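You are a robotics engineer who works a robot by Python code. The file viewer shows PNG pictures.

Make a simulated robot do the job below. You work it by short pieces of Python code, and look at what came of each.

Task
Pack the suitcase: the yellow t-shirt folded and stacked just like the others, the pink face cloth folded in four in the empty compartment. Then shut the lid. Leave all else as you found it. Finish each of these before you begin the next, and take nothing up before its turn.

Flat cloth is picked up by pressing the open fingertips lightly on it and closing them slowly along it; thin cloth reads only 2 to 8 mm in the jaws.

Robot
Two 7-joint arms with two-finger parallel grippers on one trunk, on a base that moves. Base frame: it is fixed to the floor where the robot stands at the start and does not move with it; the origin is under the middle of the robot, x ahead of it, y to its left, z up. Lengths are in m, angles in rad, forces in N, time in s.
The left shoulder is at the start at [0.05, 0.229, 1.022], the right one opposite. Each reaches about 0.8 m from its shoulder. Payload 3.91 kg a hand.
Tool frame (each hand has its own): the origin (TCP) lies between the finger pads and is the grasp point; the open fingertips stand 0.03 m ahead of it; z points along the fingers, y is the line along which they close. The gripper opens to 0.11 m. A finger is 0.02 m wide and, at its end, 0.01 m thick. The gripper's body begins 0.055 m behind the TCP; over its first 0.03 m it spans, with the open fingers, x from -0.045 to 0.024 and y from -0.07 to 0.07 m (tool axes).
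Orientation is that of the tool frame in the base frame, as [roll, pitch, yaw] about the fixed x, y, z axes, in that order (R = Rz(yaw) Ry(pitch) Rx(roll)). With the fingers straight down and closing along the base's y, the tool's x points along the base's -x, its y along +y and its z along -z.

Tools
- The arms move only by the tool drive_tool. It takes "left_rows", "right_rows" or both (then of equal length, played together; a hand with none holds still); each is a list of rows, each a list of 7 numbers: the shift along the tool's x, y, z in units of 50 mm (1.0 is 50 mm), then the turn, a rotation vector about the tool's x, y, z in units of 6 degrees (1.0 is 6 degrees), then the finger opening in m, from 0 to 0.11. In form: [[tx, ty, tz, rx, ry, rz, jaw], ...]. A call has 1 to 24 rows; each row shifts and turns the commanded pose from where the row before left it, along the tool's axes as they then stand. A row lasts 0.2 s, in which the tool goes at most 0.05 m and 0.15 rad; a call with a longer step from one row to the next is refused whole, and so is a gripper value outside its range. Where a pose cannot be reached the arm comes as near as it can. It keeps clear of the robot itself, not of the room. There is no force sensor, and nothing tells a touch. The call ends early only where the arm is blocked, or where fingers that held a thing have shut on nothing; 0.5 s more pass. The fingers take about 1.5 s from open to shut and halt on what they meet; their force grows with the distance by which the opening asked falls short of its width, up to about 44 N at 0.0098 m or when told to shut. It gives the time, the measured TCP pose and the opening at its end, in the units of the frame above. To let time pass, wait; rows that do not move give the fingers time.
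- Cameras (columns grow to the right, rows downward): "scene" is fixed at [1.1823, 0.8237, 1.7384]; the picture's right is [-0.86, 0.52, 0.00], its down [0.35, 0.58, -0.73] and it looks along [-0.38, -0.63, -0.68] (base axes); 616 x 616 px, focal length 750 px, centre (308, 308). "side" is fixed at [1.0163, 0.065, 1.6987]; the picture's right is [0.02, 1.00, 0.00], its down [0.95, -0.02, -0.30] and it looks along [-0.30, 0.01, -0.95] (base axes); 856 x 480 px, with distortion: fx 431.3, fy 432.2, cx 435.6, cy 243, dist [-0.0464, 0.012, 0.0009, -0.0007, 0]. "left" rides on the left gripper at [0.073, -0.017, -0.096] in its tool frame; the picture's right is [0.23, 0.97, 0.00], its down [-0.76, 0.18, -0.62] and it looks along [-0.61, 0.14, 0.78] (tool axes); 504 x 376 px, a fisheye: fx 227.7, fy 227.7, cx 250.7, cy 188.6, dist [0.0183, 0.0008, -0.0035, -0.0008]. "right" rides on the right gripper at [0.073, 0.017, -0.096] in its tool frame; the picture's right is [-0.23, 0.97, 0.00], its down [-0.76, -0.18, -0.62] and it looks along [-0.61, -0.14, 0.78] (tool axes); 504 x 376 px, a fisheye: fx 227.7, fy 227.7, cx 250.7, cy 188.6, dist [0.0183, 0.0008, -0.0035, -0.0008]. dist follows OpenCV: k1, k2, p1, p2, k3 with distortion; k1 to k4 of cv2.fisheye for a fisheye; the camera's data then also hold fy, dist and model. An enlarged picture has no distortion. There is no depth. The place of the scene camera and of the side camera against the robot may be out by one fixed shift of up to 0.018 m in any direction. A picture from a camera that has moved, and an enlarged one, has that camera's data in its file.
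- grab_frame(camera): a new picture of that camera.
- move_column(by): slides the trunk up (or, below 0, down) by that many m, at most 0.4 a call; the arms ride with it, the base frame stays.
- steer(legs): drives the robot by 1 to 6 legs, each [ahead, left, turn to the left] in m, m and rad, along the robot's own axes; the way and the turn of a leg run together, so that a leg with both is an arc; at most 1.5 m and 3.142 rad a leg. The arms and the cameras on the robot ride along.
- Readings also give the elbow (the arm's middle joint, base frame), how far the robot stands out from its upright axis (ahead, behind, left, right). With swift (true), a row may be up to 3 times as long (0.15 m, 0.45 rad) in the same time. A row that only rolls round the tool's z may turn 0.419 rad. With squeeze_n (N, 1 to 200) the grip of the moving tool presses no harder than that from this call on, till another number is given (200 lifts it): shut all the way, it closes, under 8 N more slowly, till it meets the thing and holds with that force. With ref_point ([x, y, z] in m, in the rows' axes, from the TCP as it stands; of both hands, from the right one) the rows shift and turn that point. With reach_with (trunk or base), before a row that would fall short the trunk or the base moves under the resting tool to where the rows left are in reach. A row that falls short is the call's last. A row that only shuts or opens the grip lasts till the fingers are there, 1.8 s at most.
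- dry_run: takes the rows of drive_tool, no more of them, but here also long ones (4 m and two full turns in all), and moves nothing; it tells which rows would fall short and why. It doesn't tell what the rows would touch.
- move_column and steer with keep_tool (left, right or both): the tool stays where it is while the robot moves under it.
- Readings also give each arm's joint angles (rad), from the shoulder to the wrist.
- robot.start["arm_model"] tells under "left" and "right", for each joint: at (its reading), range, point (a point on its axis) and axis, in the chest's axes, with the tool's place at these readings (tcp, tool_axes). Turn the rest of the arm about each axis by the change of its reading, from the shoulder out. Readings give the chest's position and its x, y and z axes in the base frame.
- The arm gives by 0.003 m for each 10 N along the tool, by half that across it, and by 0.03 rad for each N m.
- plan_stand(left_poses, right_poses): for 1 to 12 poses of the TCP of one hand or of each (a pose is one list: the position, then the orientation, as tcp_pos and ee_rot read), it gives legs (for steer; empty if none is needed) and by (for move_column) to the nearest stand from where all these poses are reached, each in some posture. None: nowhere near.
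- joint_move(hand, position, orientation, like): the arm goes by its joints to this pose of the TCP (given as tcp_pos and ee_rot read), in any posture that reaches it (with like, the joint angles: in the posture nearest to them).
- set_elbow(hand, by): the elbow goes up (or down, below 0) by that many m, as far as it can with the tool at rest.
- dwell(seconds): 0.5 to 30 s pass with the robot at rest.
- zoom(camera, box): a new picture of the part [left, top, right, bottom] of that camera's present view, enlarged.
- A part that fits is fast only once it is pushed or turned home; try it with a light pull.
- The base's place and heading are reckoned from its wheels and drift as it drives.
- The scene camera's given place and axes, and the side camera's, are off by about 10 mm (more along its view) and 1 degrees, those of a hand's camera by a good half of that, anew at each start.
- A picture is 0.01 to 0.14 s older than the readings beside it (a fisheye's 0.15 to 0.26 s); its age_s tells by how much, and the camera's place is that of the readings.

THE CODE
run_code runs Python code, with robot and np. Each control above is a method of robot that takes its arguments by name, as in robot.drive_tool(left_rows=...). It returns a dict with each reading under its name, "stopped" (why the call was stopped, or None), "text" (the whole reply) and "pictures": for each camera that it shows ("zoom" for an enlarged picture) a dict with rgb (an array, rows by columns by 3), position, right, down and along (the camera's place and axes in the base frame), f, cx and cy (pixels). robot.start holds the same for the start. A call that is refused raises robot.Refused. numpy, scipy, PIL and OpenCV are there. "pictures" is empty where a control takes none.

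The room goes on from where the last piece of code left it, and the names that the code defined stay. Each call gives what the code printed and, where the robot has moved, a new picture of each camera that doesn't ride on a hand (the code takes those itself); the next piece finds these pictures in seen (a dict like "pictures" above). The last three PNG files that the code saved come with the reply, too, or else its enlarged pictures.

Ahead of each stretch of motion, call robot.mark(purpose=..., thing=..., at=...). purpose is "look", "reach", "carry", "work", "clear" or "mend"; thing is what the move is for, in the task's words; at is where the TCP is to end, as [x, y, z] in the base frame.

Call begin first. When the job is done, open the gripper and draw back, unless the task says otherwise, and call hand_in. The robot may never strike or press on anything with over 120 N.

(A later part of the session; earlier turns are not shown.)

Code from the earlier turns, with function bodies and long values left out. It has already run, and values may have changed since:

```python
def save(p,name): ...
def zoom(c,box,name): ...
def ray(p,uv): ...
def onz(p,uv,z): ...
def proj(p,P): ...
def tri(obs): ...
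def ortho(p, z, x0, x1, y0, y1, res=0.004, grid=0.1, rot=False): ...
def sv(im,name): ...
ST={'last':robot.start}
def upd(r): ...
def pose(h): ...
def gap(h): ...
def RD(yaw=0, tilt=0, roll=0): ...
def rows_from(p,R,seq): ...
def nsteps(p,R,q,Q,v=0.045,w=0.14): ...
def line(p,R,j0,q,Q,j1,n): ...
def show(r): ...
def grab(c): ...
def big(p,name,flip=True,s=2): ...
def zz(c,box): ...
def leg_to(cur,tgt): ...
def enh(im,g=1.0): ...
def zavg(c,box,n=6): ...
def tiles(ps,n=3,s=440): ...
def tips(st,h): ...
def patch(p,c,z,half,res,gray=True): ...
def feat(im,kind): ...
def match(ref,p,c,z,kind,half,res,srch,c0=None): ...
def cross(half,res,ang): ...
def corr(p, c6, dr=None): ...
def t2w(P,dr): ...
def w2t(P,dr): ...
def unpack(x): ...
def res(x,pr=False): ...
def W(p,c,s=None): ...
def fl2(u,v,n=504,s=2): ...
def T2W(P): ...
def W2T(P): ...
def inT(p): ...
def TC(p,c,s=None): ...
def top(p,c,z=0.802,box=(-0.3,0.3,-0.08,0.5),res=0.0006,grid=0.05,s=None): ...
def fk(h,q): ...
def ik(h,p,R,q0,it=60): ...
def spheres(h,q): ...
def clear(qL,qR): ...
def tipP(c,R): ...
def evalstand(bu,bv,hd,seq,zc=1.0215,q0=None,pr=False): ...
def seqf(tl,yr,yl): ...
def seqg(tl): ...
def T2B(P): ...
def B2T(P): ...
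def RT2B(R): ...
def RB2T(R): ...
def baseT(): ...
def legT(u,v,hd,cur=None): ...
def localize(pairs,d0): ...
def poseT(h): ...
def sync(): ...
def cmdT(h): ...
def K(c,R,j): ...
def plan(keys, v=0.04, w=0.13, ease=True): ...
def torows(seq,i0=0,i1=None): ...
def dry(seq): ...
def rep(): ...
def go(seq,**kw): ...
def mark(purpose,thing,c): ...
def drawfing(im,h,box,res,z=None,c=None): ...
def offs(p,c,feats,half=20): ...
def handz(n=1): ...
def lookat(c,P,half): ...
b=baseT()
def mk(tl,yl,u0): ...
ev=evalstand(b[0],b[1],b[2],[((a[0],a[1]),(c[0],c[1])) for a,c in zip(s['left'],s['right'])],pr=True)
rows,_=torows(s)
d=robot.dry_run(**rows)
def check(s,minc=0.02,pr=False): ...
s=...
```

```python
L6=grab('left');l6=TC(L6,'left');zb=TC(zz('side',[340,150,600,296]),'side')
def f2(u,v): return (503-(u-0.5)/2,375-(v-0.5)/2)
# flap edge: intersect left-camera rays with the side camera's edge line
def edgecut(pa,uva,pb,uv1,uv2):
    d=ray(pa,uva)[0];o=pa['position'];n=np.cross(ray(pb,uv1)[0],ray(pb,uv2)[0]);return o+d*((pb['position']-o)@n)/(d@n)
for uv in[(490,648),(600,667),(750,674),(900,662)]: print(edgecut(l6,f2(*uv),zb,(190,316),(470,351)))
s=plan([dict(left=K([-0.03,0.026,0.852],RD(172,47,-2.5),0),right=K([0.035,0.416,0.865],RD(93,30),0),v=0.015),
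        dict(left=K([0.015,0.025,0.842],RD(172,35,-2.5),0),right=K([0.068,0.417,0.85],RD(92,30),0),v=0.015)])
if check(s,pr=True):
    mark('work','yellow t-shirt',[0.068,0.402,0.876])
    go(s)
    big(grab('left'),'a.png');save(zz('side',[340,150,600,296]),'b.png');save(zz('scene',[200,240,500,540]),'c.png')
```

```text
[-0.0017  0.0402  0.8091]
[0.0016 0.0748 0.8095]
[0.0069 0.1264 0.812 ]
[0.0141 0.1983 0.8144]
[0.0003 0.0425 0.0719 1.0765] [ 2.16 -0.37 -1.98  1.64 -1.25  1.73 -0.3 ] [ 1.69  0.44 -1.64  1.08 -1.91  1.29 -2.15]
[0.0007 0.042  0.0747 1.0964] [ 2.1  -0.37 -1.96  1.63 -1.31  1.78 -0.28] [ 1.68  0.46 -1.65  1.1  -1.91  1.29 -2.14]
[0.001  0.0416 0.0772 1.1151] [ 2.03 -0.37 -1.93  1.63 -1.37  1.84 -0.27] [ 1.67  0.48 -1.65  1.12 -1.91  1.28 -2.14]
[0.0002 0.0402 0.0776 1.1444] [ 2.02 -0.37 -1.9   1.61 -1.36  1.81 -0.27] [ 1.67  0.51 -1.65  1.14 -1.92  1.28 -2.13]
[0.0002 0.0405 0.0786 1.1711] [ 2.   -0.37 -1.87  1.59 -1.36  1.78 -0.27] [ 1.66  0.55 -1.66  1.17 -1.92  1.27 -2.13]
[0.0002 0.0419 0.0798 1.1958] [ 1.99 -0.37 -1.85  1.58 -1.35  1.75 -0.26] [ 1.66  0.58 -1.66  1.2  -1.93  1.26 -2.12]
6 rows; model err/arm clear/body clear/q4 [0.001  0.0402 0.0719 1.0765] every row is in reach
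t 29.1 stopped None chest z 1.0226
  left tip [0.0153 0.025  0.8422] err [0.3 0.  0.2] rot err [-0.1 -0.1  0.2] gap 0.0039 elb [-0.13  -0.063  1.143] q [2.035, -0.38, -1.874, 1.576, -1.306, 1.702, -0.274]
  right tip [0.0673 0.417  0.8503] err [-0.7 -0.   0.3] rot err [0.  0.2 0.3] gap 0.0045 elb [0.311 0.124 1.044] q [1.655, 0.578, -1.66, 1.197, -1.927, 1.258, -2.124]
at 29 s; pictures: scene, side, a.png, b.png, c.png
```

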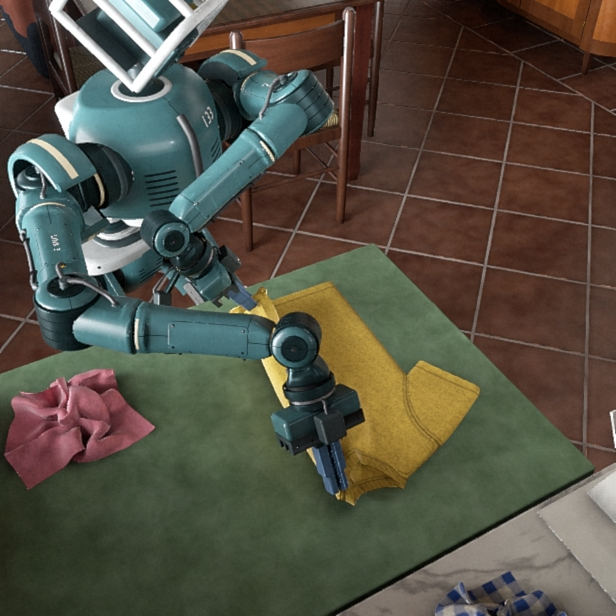

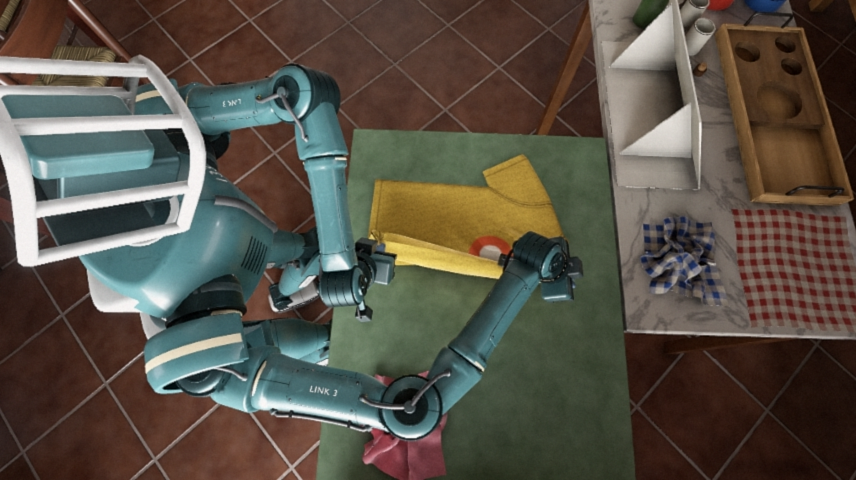

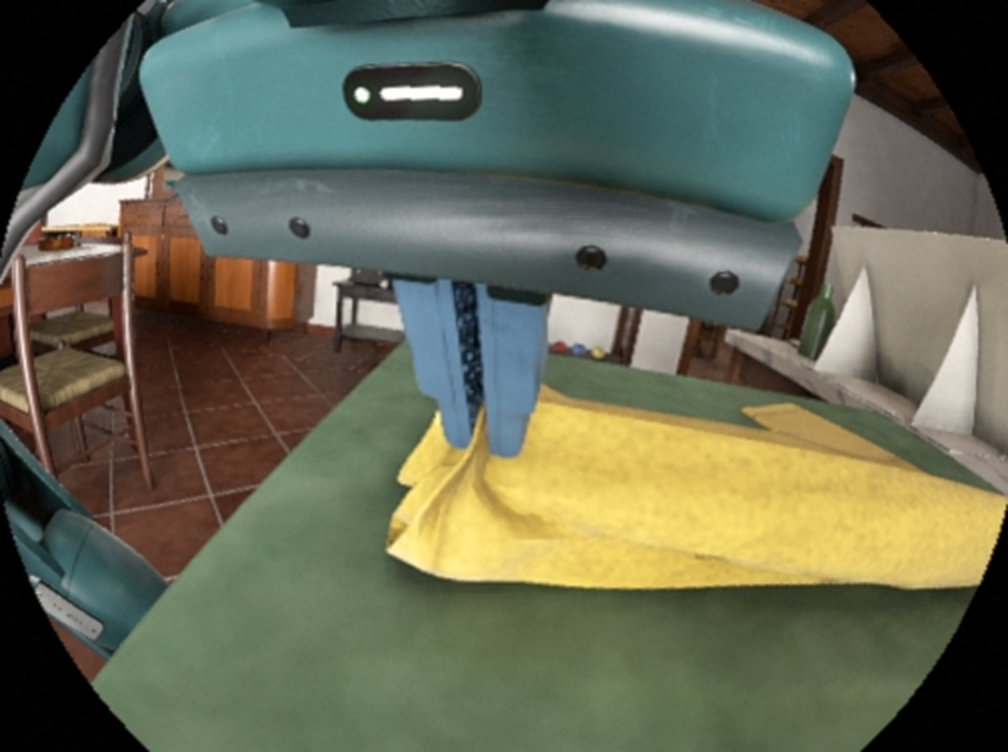

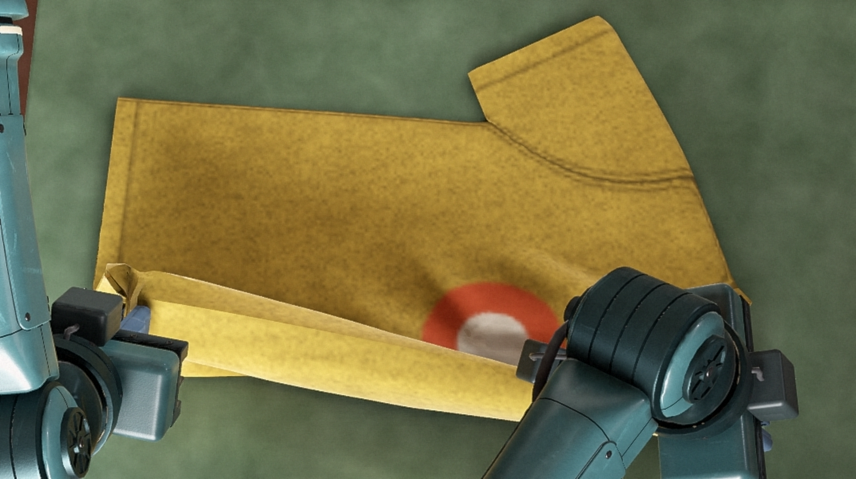

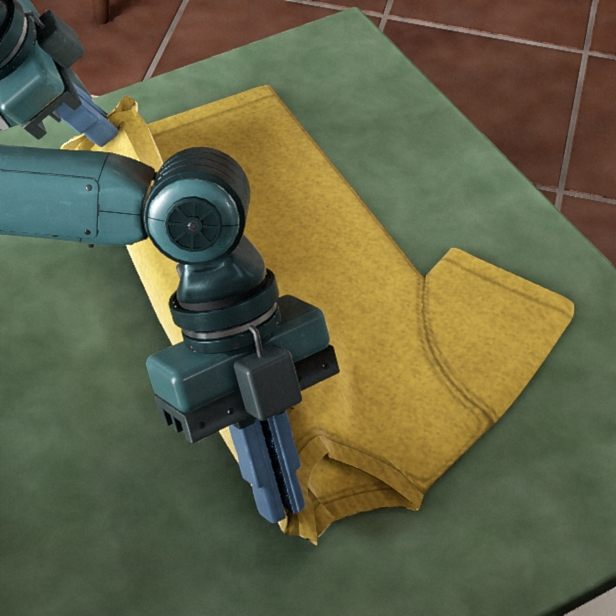

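```python
ZA=zz('left',[170,50,330,210]);big(ZA,'a.png');ZC=zz('scene',[215,265,305,355]);save(ZC,'b.png');ZB=zz('side',[350,215,457,275]);save(ZB,'c.png')
```

```text
at 29 s; pictures: a.png, b.png, c.png
```

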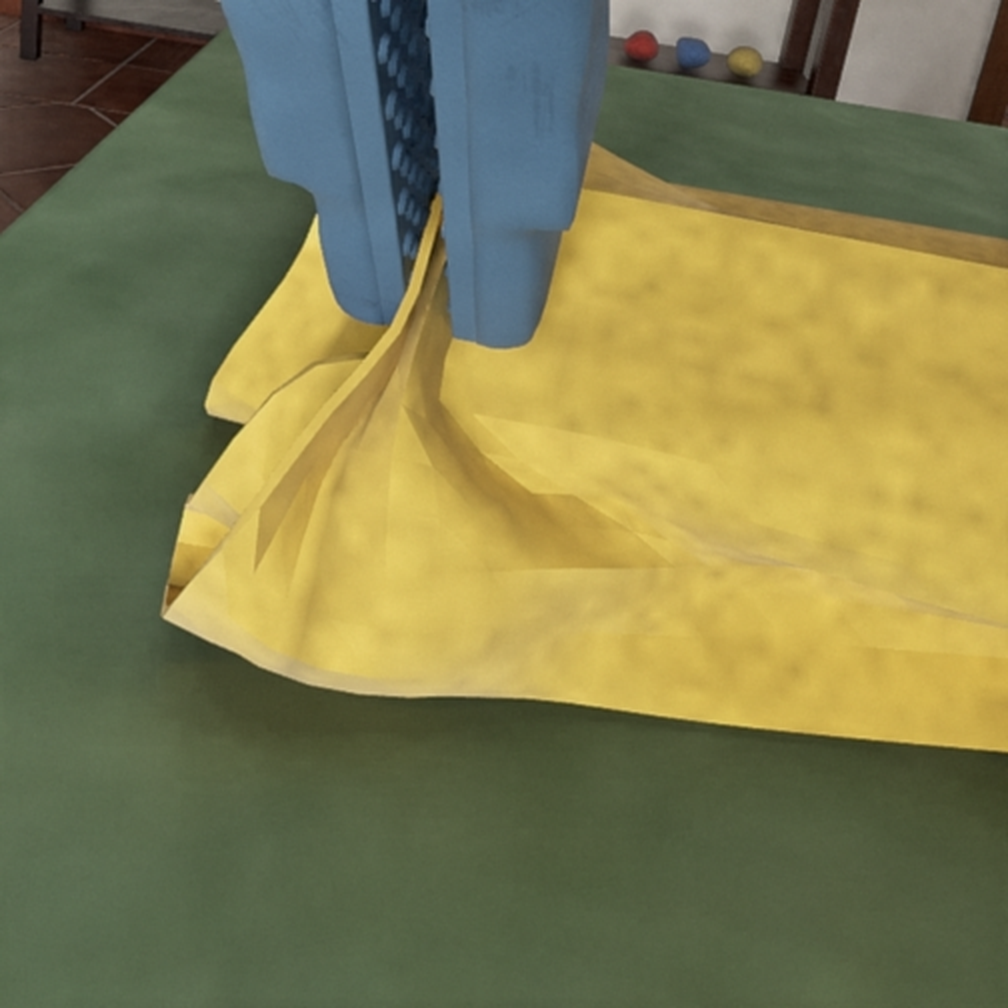

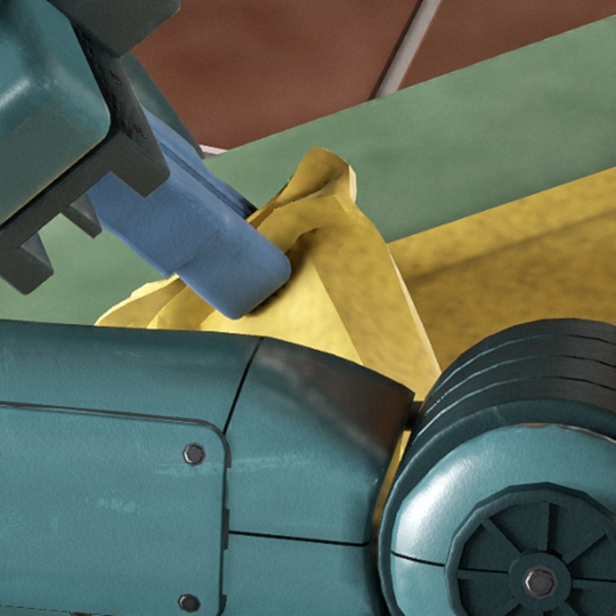

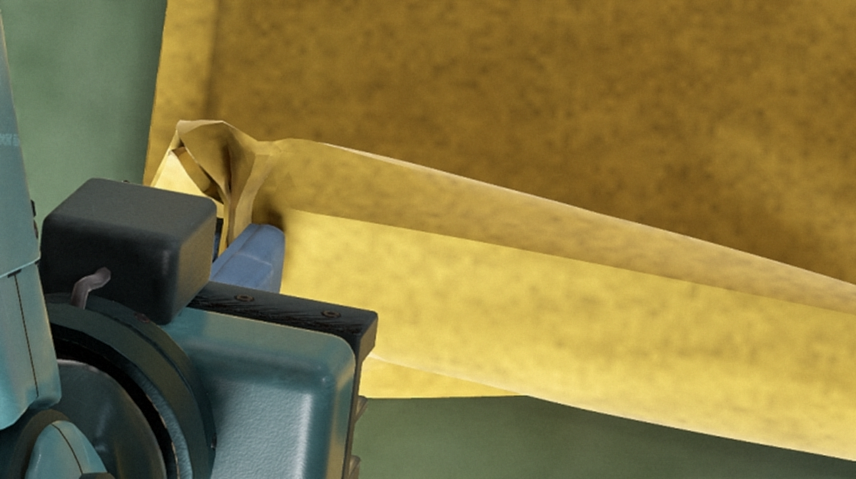

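```python
s=plan([dict(left=K([0.035,0.025,0.875],RD(172,33,-2.5),0),right=K([0.085,0.417,0.858],RD(92,30),0),v=0.015),
        dict(left=K([0.07,0.024,0.874],RD(172,22,-2.5),0),right=K([0.11,0.418,0.855],RD(92,30),0),v=0.015)])
if check(s,pr=False):
    mark('mend','yellow t-shirt',[0.11,0.403,0.88])
    go(s)
    big(grab('left'),'a.png');ZB=zz('side',[340,170,600,316]);save(ZB,'b.png');save(zz('scene',[180,250,480,550]),'c.png')
```

```text
6 rows; model err/arm clear/body clear/q4 [0.0022 0.0393 0.0773 1.2071] every row is in reach
t 30.8 stopped None chest z 1.0226
  left tip [0.0703 0.0242 0.8752] err [0.3 0.2 1.2] rot err [-0.1  0.   0.3] gap 0.0039 elb [-0.134 -0.064  1.148] q [2.039, -0.363, -1.717, 1.499, -1.251, 1.663, -0.302]
  right tip [0.1092 0.4179 0.8554] err [-0.8 -0.1  0.4] rot err [-0.1  0.2  0.3] gap 0.0045 elb [0.345 0.117 1.045] q [1.667, 0.693, -1.655, 1.276, -1.918, 1.255, -2.166]
at 31 s; pictures: scene, side, a.png, b.png, c.png
```

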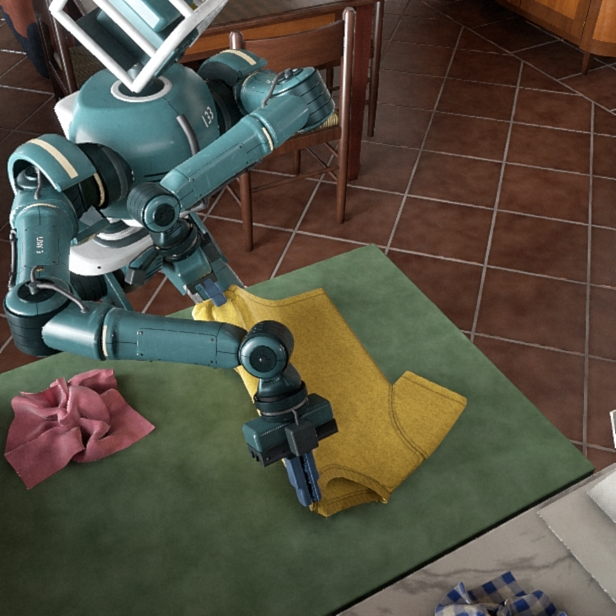

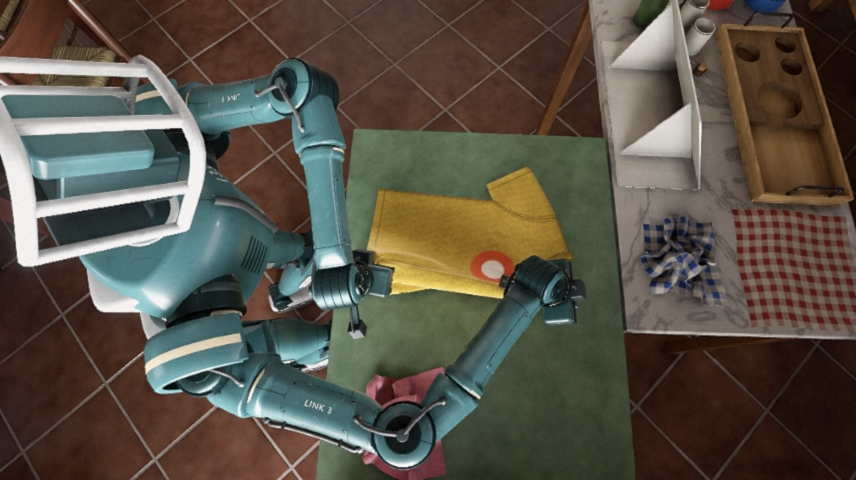

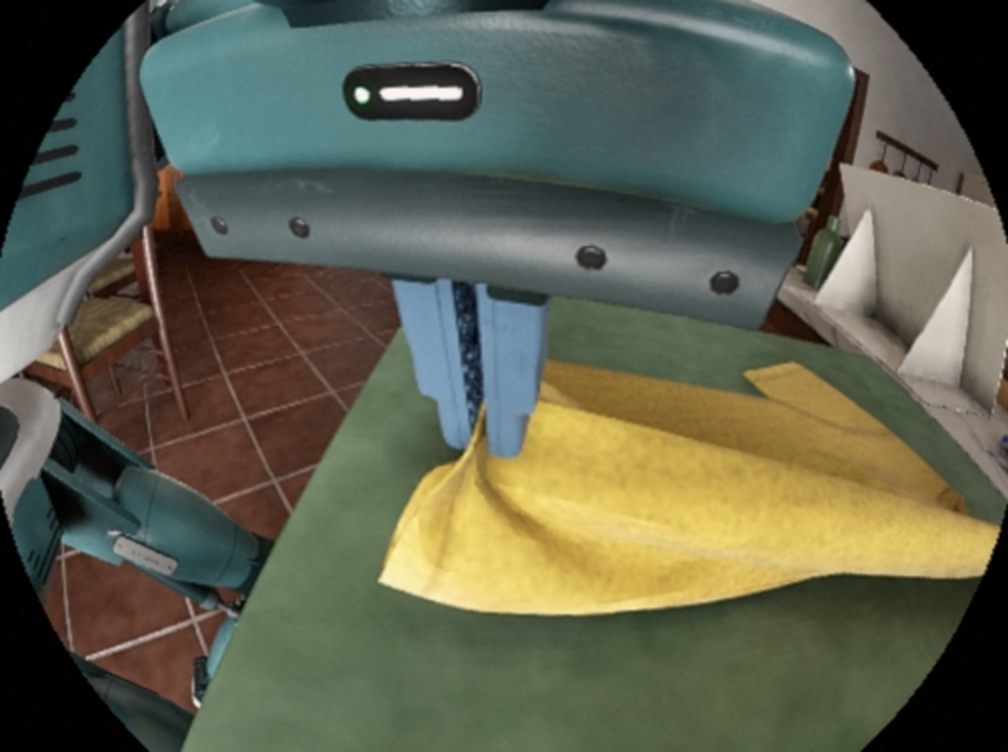

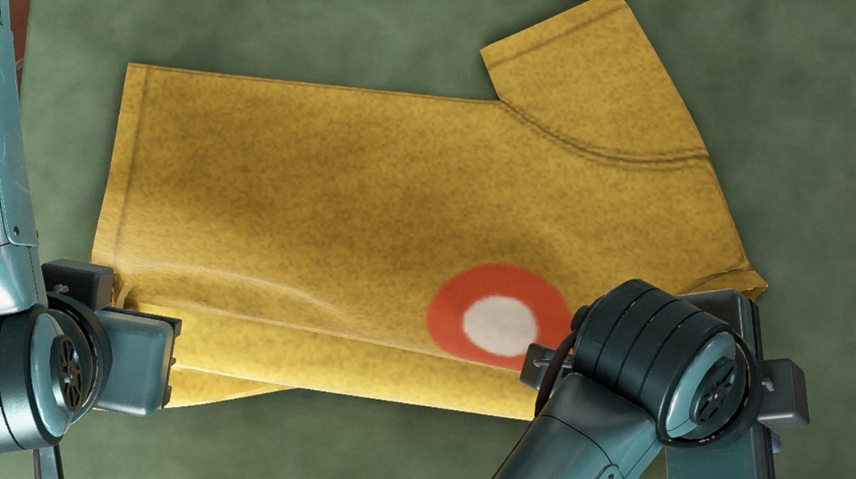

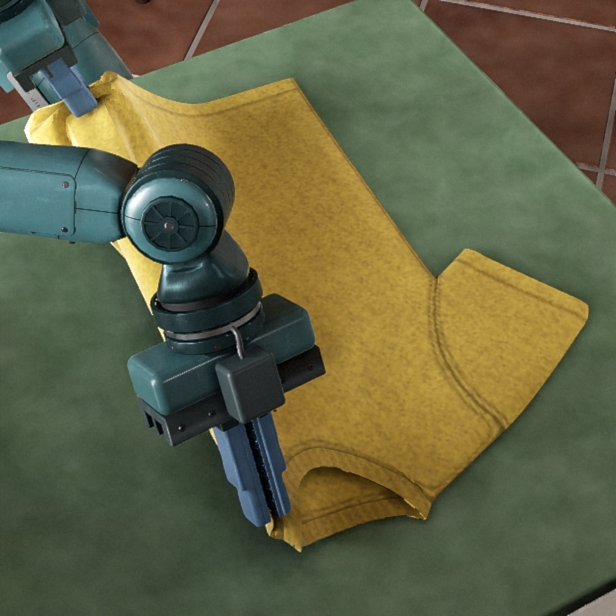

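```python
s=plan([dict(left=K([0.108,0.024,0.808],RD(172,0,-2.5),0),right=K([0.122,0.418,0.825],RD(92,30),0),v=0.02),
        dict(left=K([0.108,0.014,0.809],RD(172,0,-2.5),0.036),n=3),
        dict(left=K([0.108,0.012,0.835],RD(165,0,0),0.036),n=1),
        dict(left=K([0.112,0.008,0.85],RD(92,0,0),0.036))])
if check(s,pr=False):
    mark('mend','yellow t-shirt',[0.112,0.008,0.88])
    go(s)
    big(grab('left'),'a.png');ZB=zz('side',[340,170,600,316]);save(ZB,'b.png');save(zz('scene',[180,250,480,550]),'c.png')
```

```text
18 rows; model err/arm clear/body clear/q4 [0.0001 0.0621 0.073  1.2819] every row is in reach
t 35.3 stopped None chest z 1.0226
  left tip [0.1117 0.0083 0.8507] err [-0.3  0.3  0.7] rot err [ 0.1  0.1 -0.1] gap 0.036 elb [-0.184 -0.043  1.086] q [1.785, -0.227, -1.578, 1.613, -1.367, 1.508, -1.642]
  right tip [0.1209 0.4181 0.8256] err [-1.1  0.1  0.6] rot err [-0.1  0.2  0.2] gap 0.0045 elb [0.355 0.115 1.032] q [1.618, 0.726, -1.67, 1.299, -1.948, 1.201, -2.149]
at 35 s; pictures: scene, side, a.png, b.png, c.png
```

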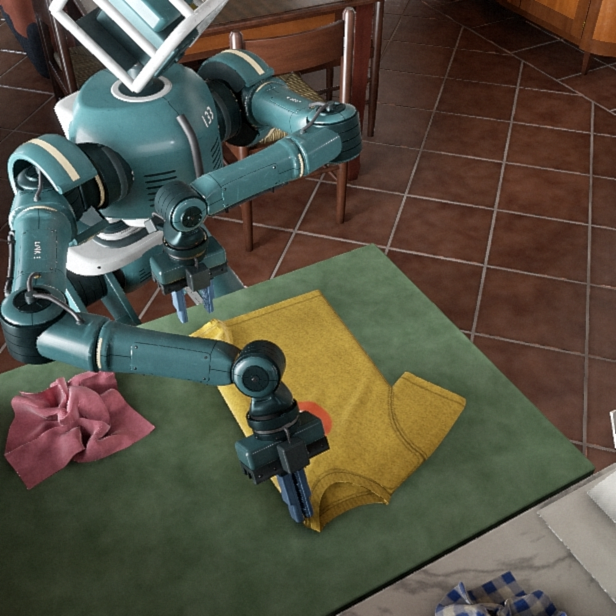

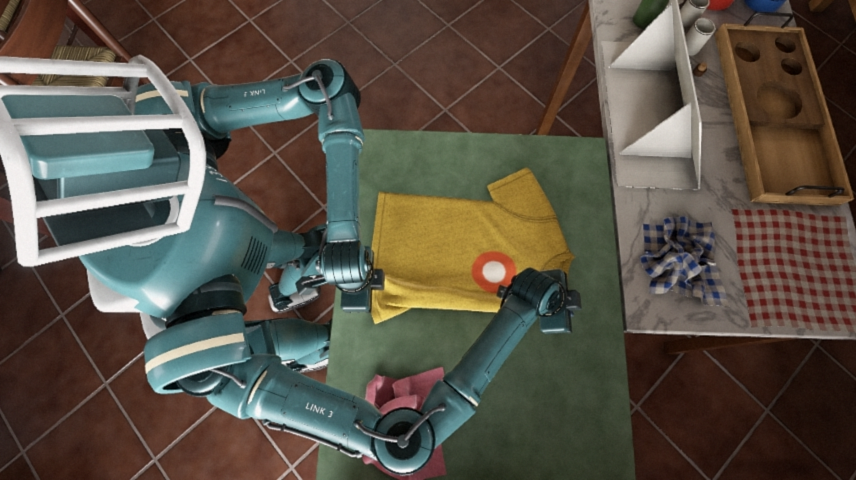

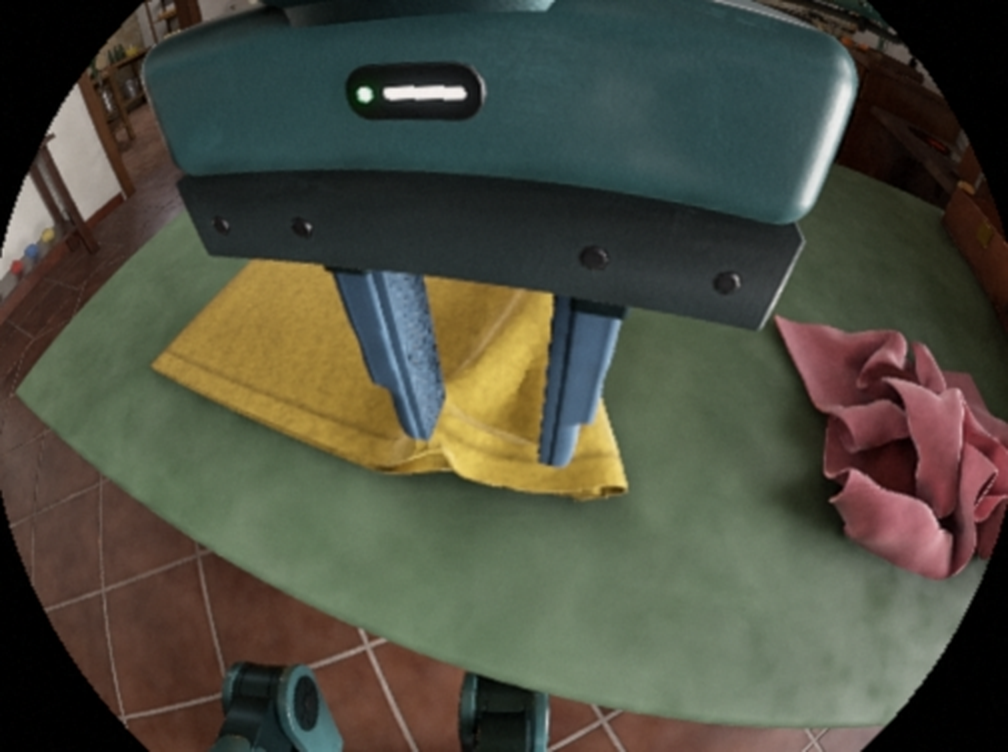

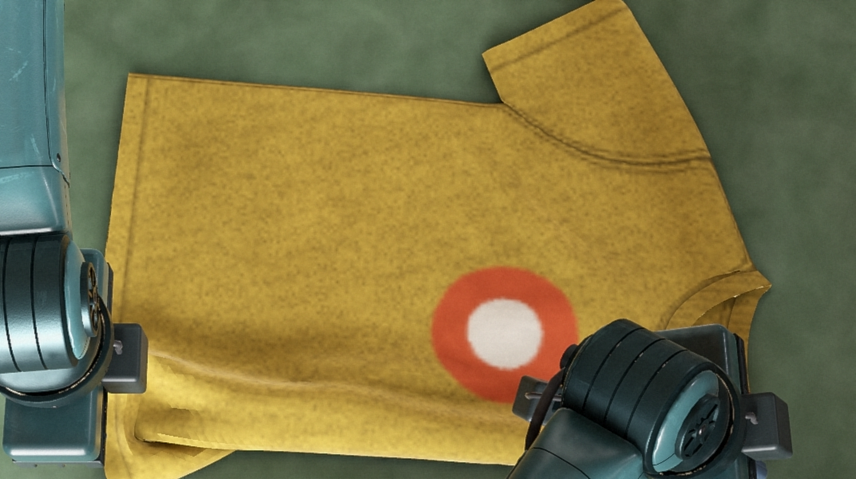

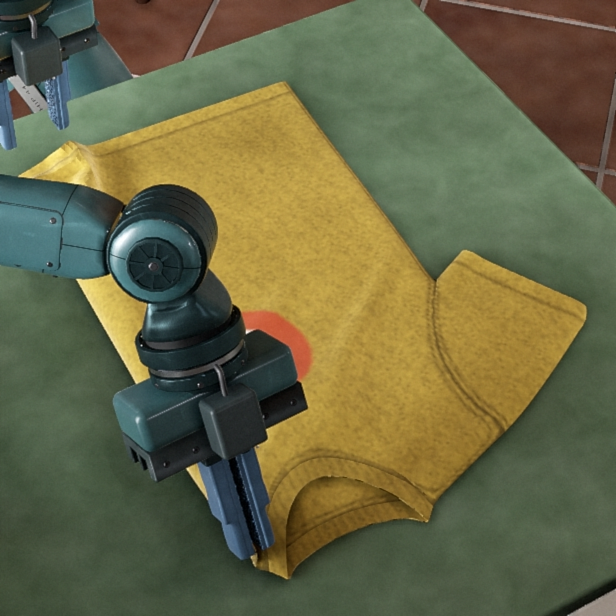

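```python
ZA=zz('left',[180,80,340,240]);big(ZA,'a.png')
bx=(-0.16,0.22,-0.06,0.14);a=drawfing(top(grab('left'),'left',0.803,bx,0.0004,0.02),'left',bx,0.0004);sv(a,'b.png')
sv(top(zz('side',[340,140,620,340]),'side',0.805,(-0.26,0.24,-0.05,0.47),0.0005,0.05),'c.png')
```

```text
at 35 s; pictures: a.png, b.png, c.png
```

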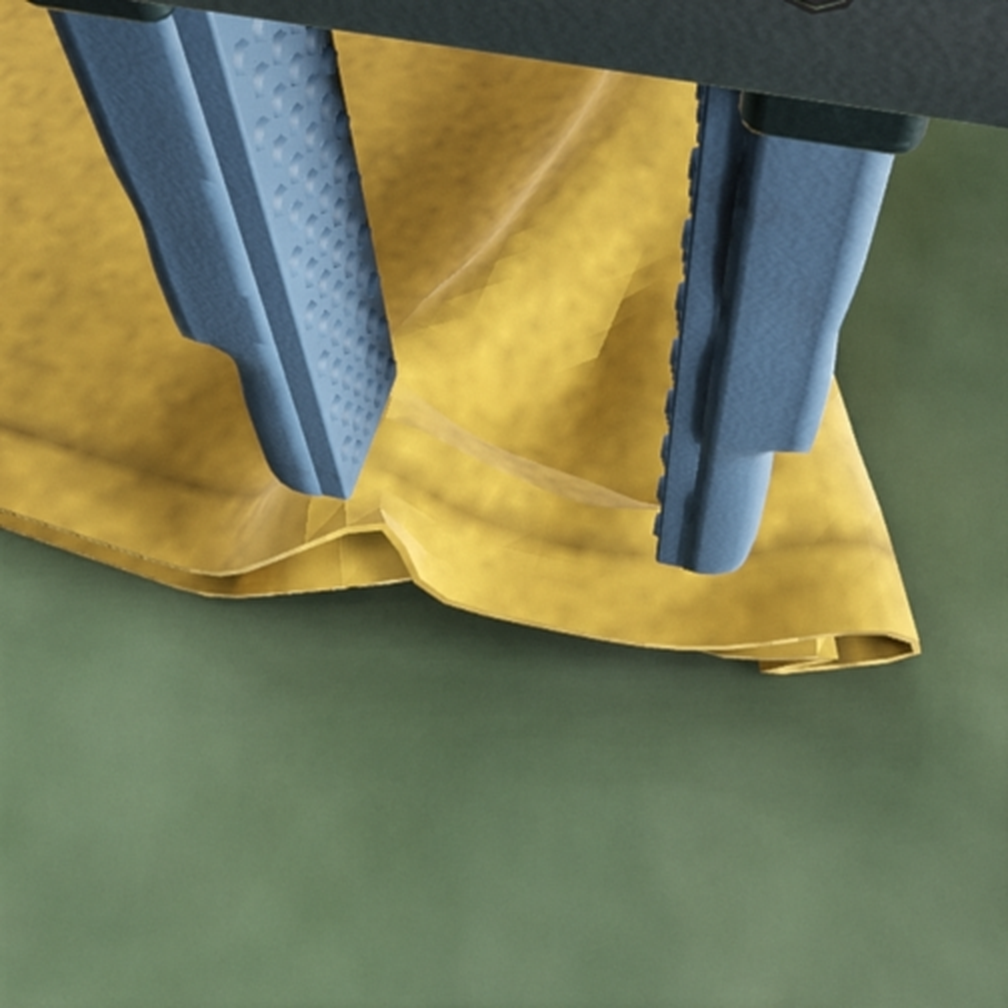

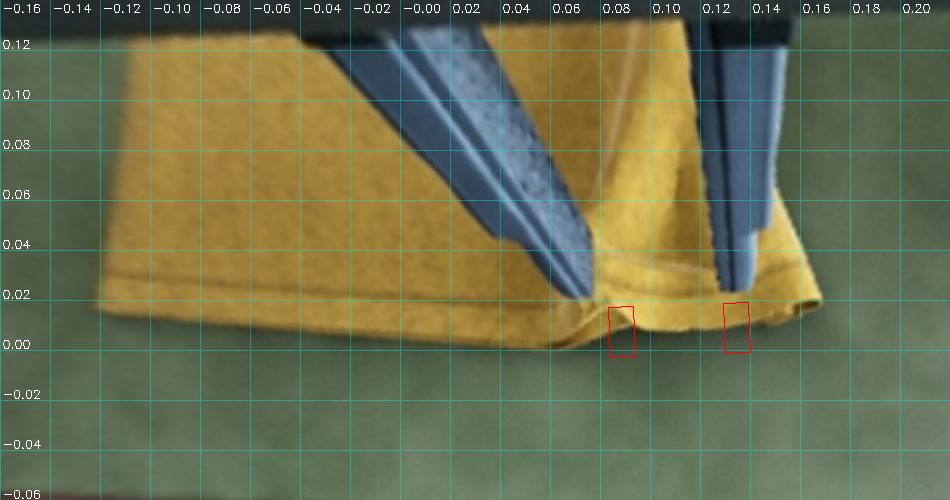

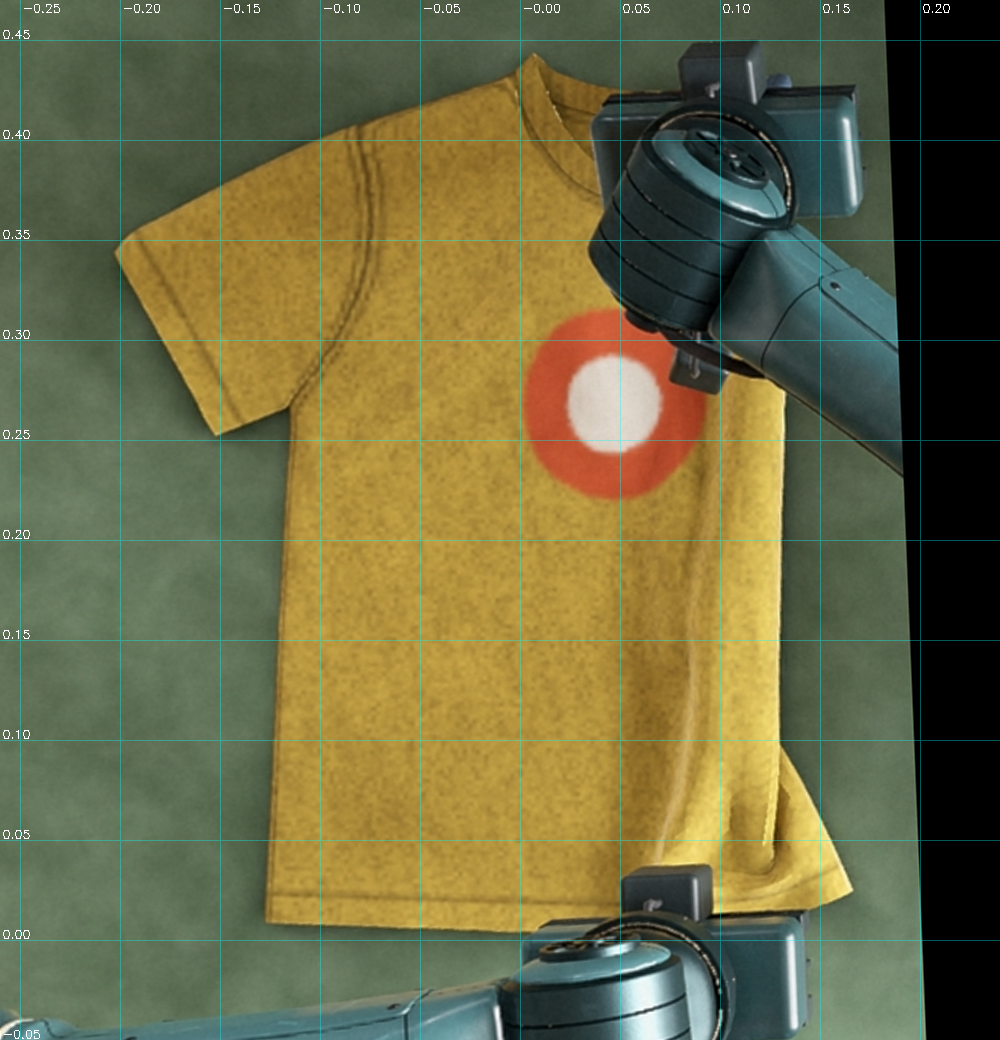

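```python
RL2=RD(90,0,0)
s=plan([dict(left=K([0.116,0.016,0.815],RL2,0.04)),dict(left=K([0.116,0.016,0.7972],RL2,0.04),n=3),dict(left=K([0.116,0.016,0.7972],RL2,0.04),n=1),dict(left=K([0.116,0.016,0.7975],RL2,0.0),n=9)])
if check(s):
    mark('mend','yellow t-shirt',[0.116,0.016,0.828])
    go(s)
    ZA=zz('left',[180,60,340,220]);big(ZA,'a.png');save(zz('scene',[150,260,280,390]),'c.png')
```

```text
14 rows; model err/arm clear/body clear/q4 [0.0002 0.0904 0.0805 1.2977] every row is in reach
t 44.6 stopped None chest z 1.0226
  left tip [0.1172 0.0159 0.8021] err [ 1.2 -0.1  4.6] rot err [ 0.2 -0.2 -0.1] gap 0.0054 elb [-0.177 -0.038  1.06 ] q [1.703, -0.255, -1.67, 1.581, -1.445, 1.433, -1.686]
  right tip [0.121  0.4179 0.8259] err [-1.  -0.1  0.9] rot err [0.  0.2 0.2] gap 0.0045 elb [0.355 0.115 1.032] q [1.618, 0.726, -1.67, 1.299, -1.948, 1.201, -2.149]
at 45 s; pictures: scene, side, a.png, c.png
```

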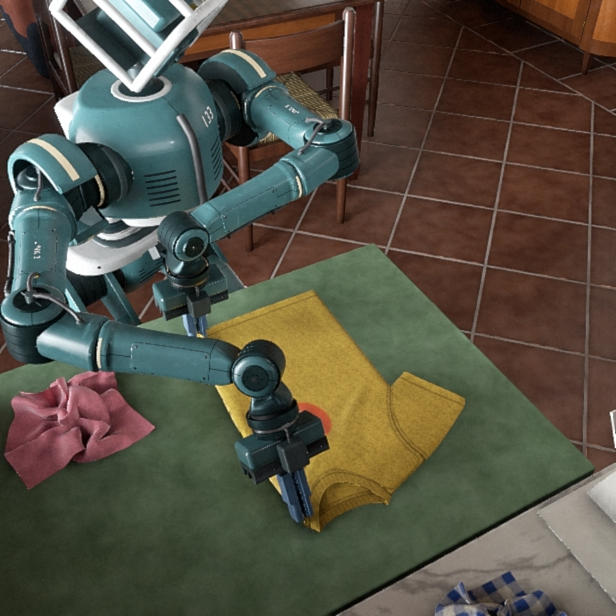

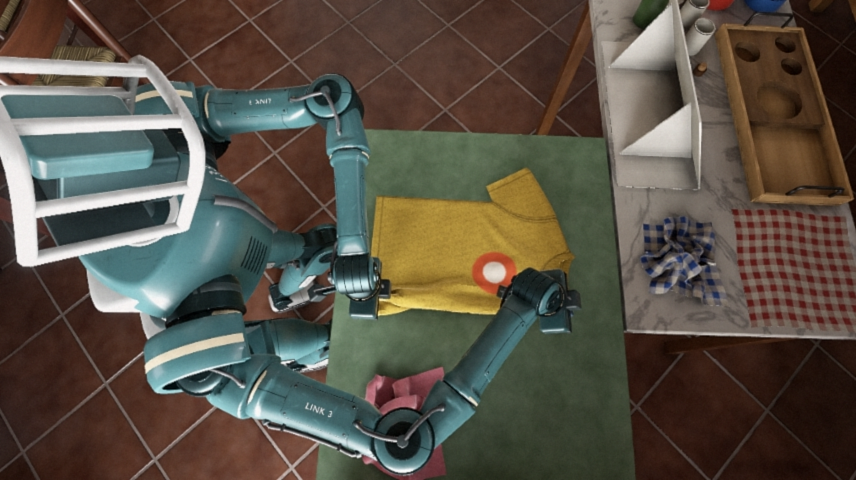

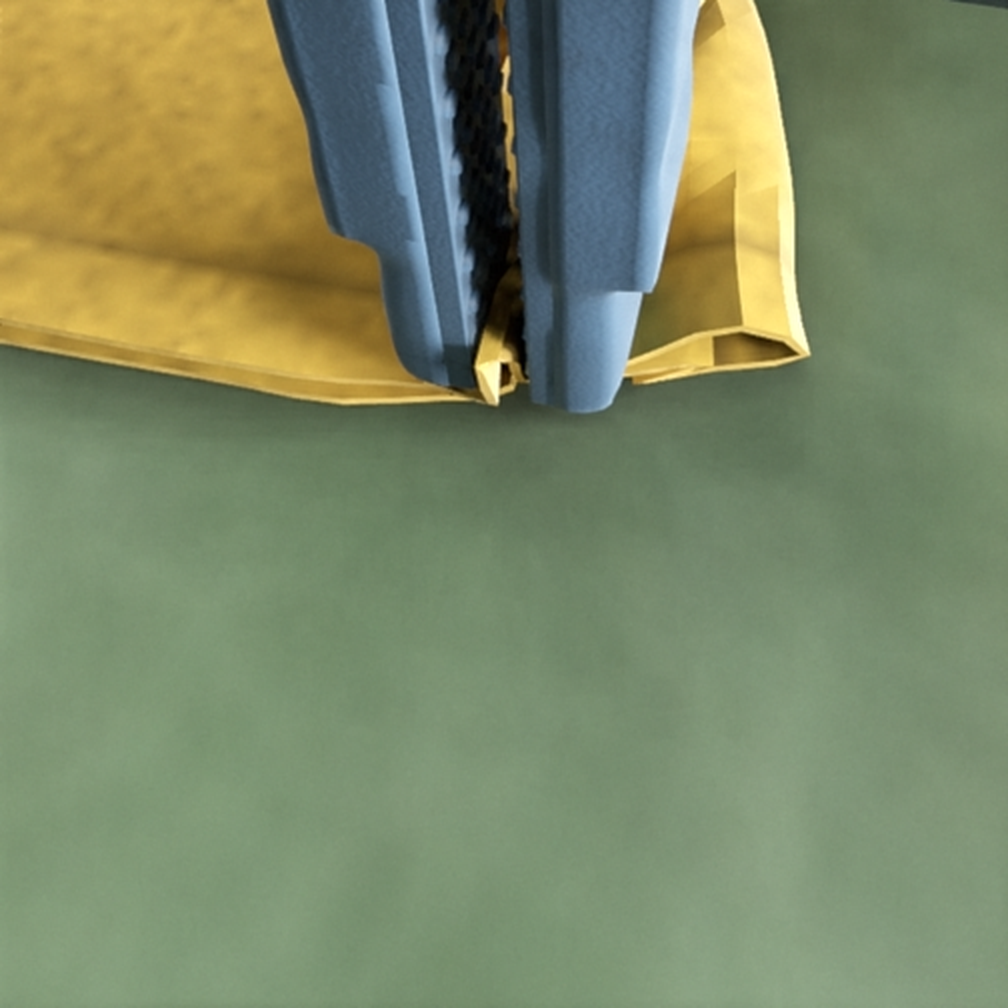

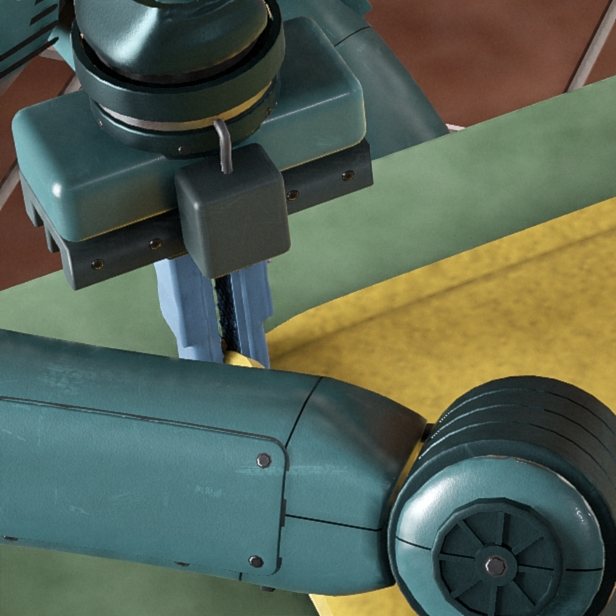

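```python
s=plan([dict(left=K([0.112,0.015,0.818],RL2,0.0),n=1),dict(left=K([0.07,0.013,0.885],RD(90,0,10),0.0),right=K([0.112,0.418,0.855],RD(92,30),0),v=0.02)])
if check(s):
    mark('mend','yellow t-shirt',[0.07,0.013,0.915])
    go(s)
    big(grab('left'),'a.png');ZB=zz('side',[340,170,600,316]);save(ZB,'b.png');ZA=zz('left',[170,60,330,220]);big(ZA,'c.png')
```

```text
5 rows; model err/arm clear/body clear/q4 [0.0001 0.0905 0.0728 1.2785] every row is in reach
t 46.1 stopped None chest z 1.0225
  left tip [0.0698 0.0126 0.8855] err [-0.2 -0.4  0.5] rot err [-0.1 -0.2 -0.1] gap 0.0051 elb [-0.186 -0.051  1.113] q [1.878, -0.211, -1.559, 1.585, -1.295, 1.684, -1.723]
  right tip [0.1109 0.4178 0.8555] err [-1.1 -0.2  0.5] rot err [-0.1  0.2  0.3] gap 0.0045 elb [0.347 0.117 1.044] q [1.663, 0.698, -1.651, 1.279, -1.922, 1.258, -2.166]
at 46 s; pictures: scene, side, a.png, b.png, c.png
```

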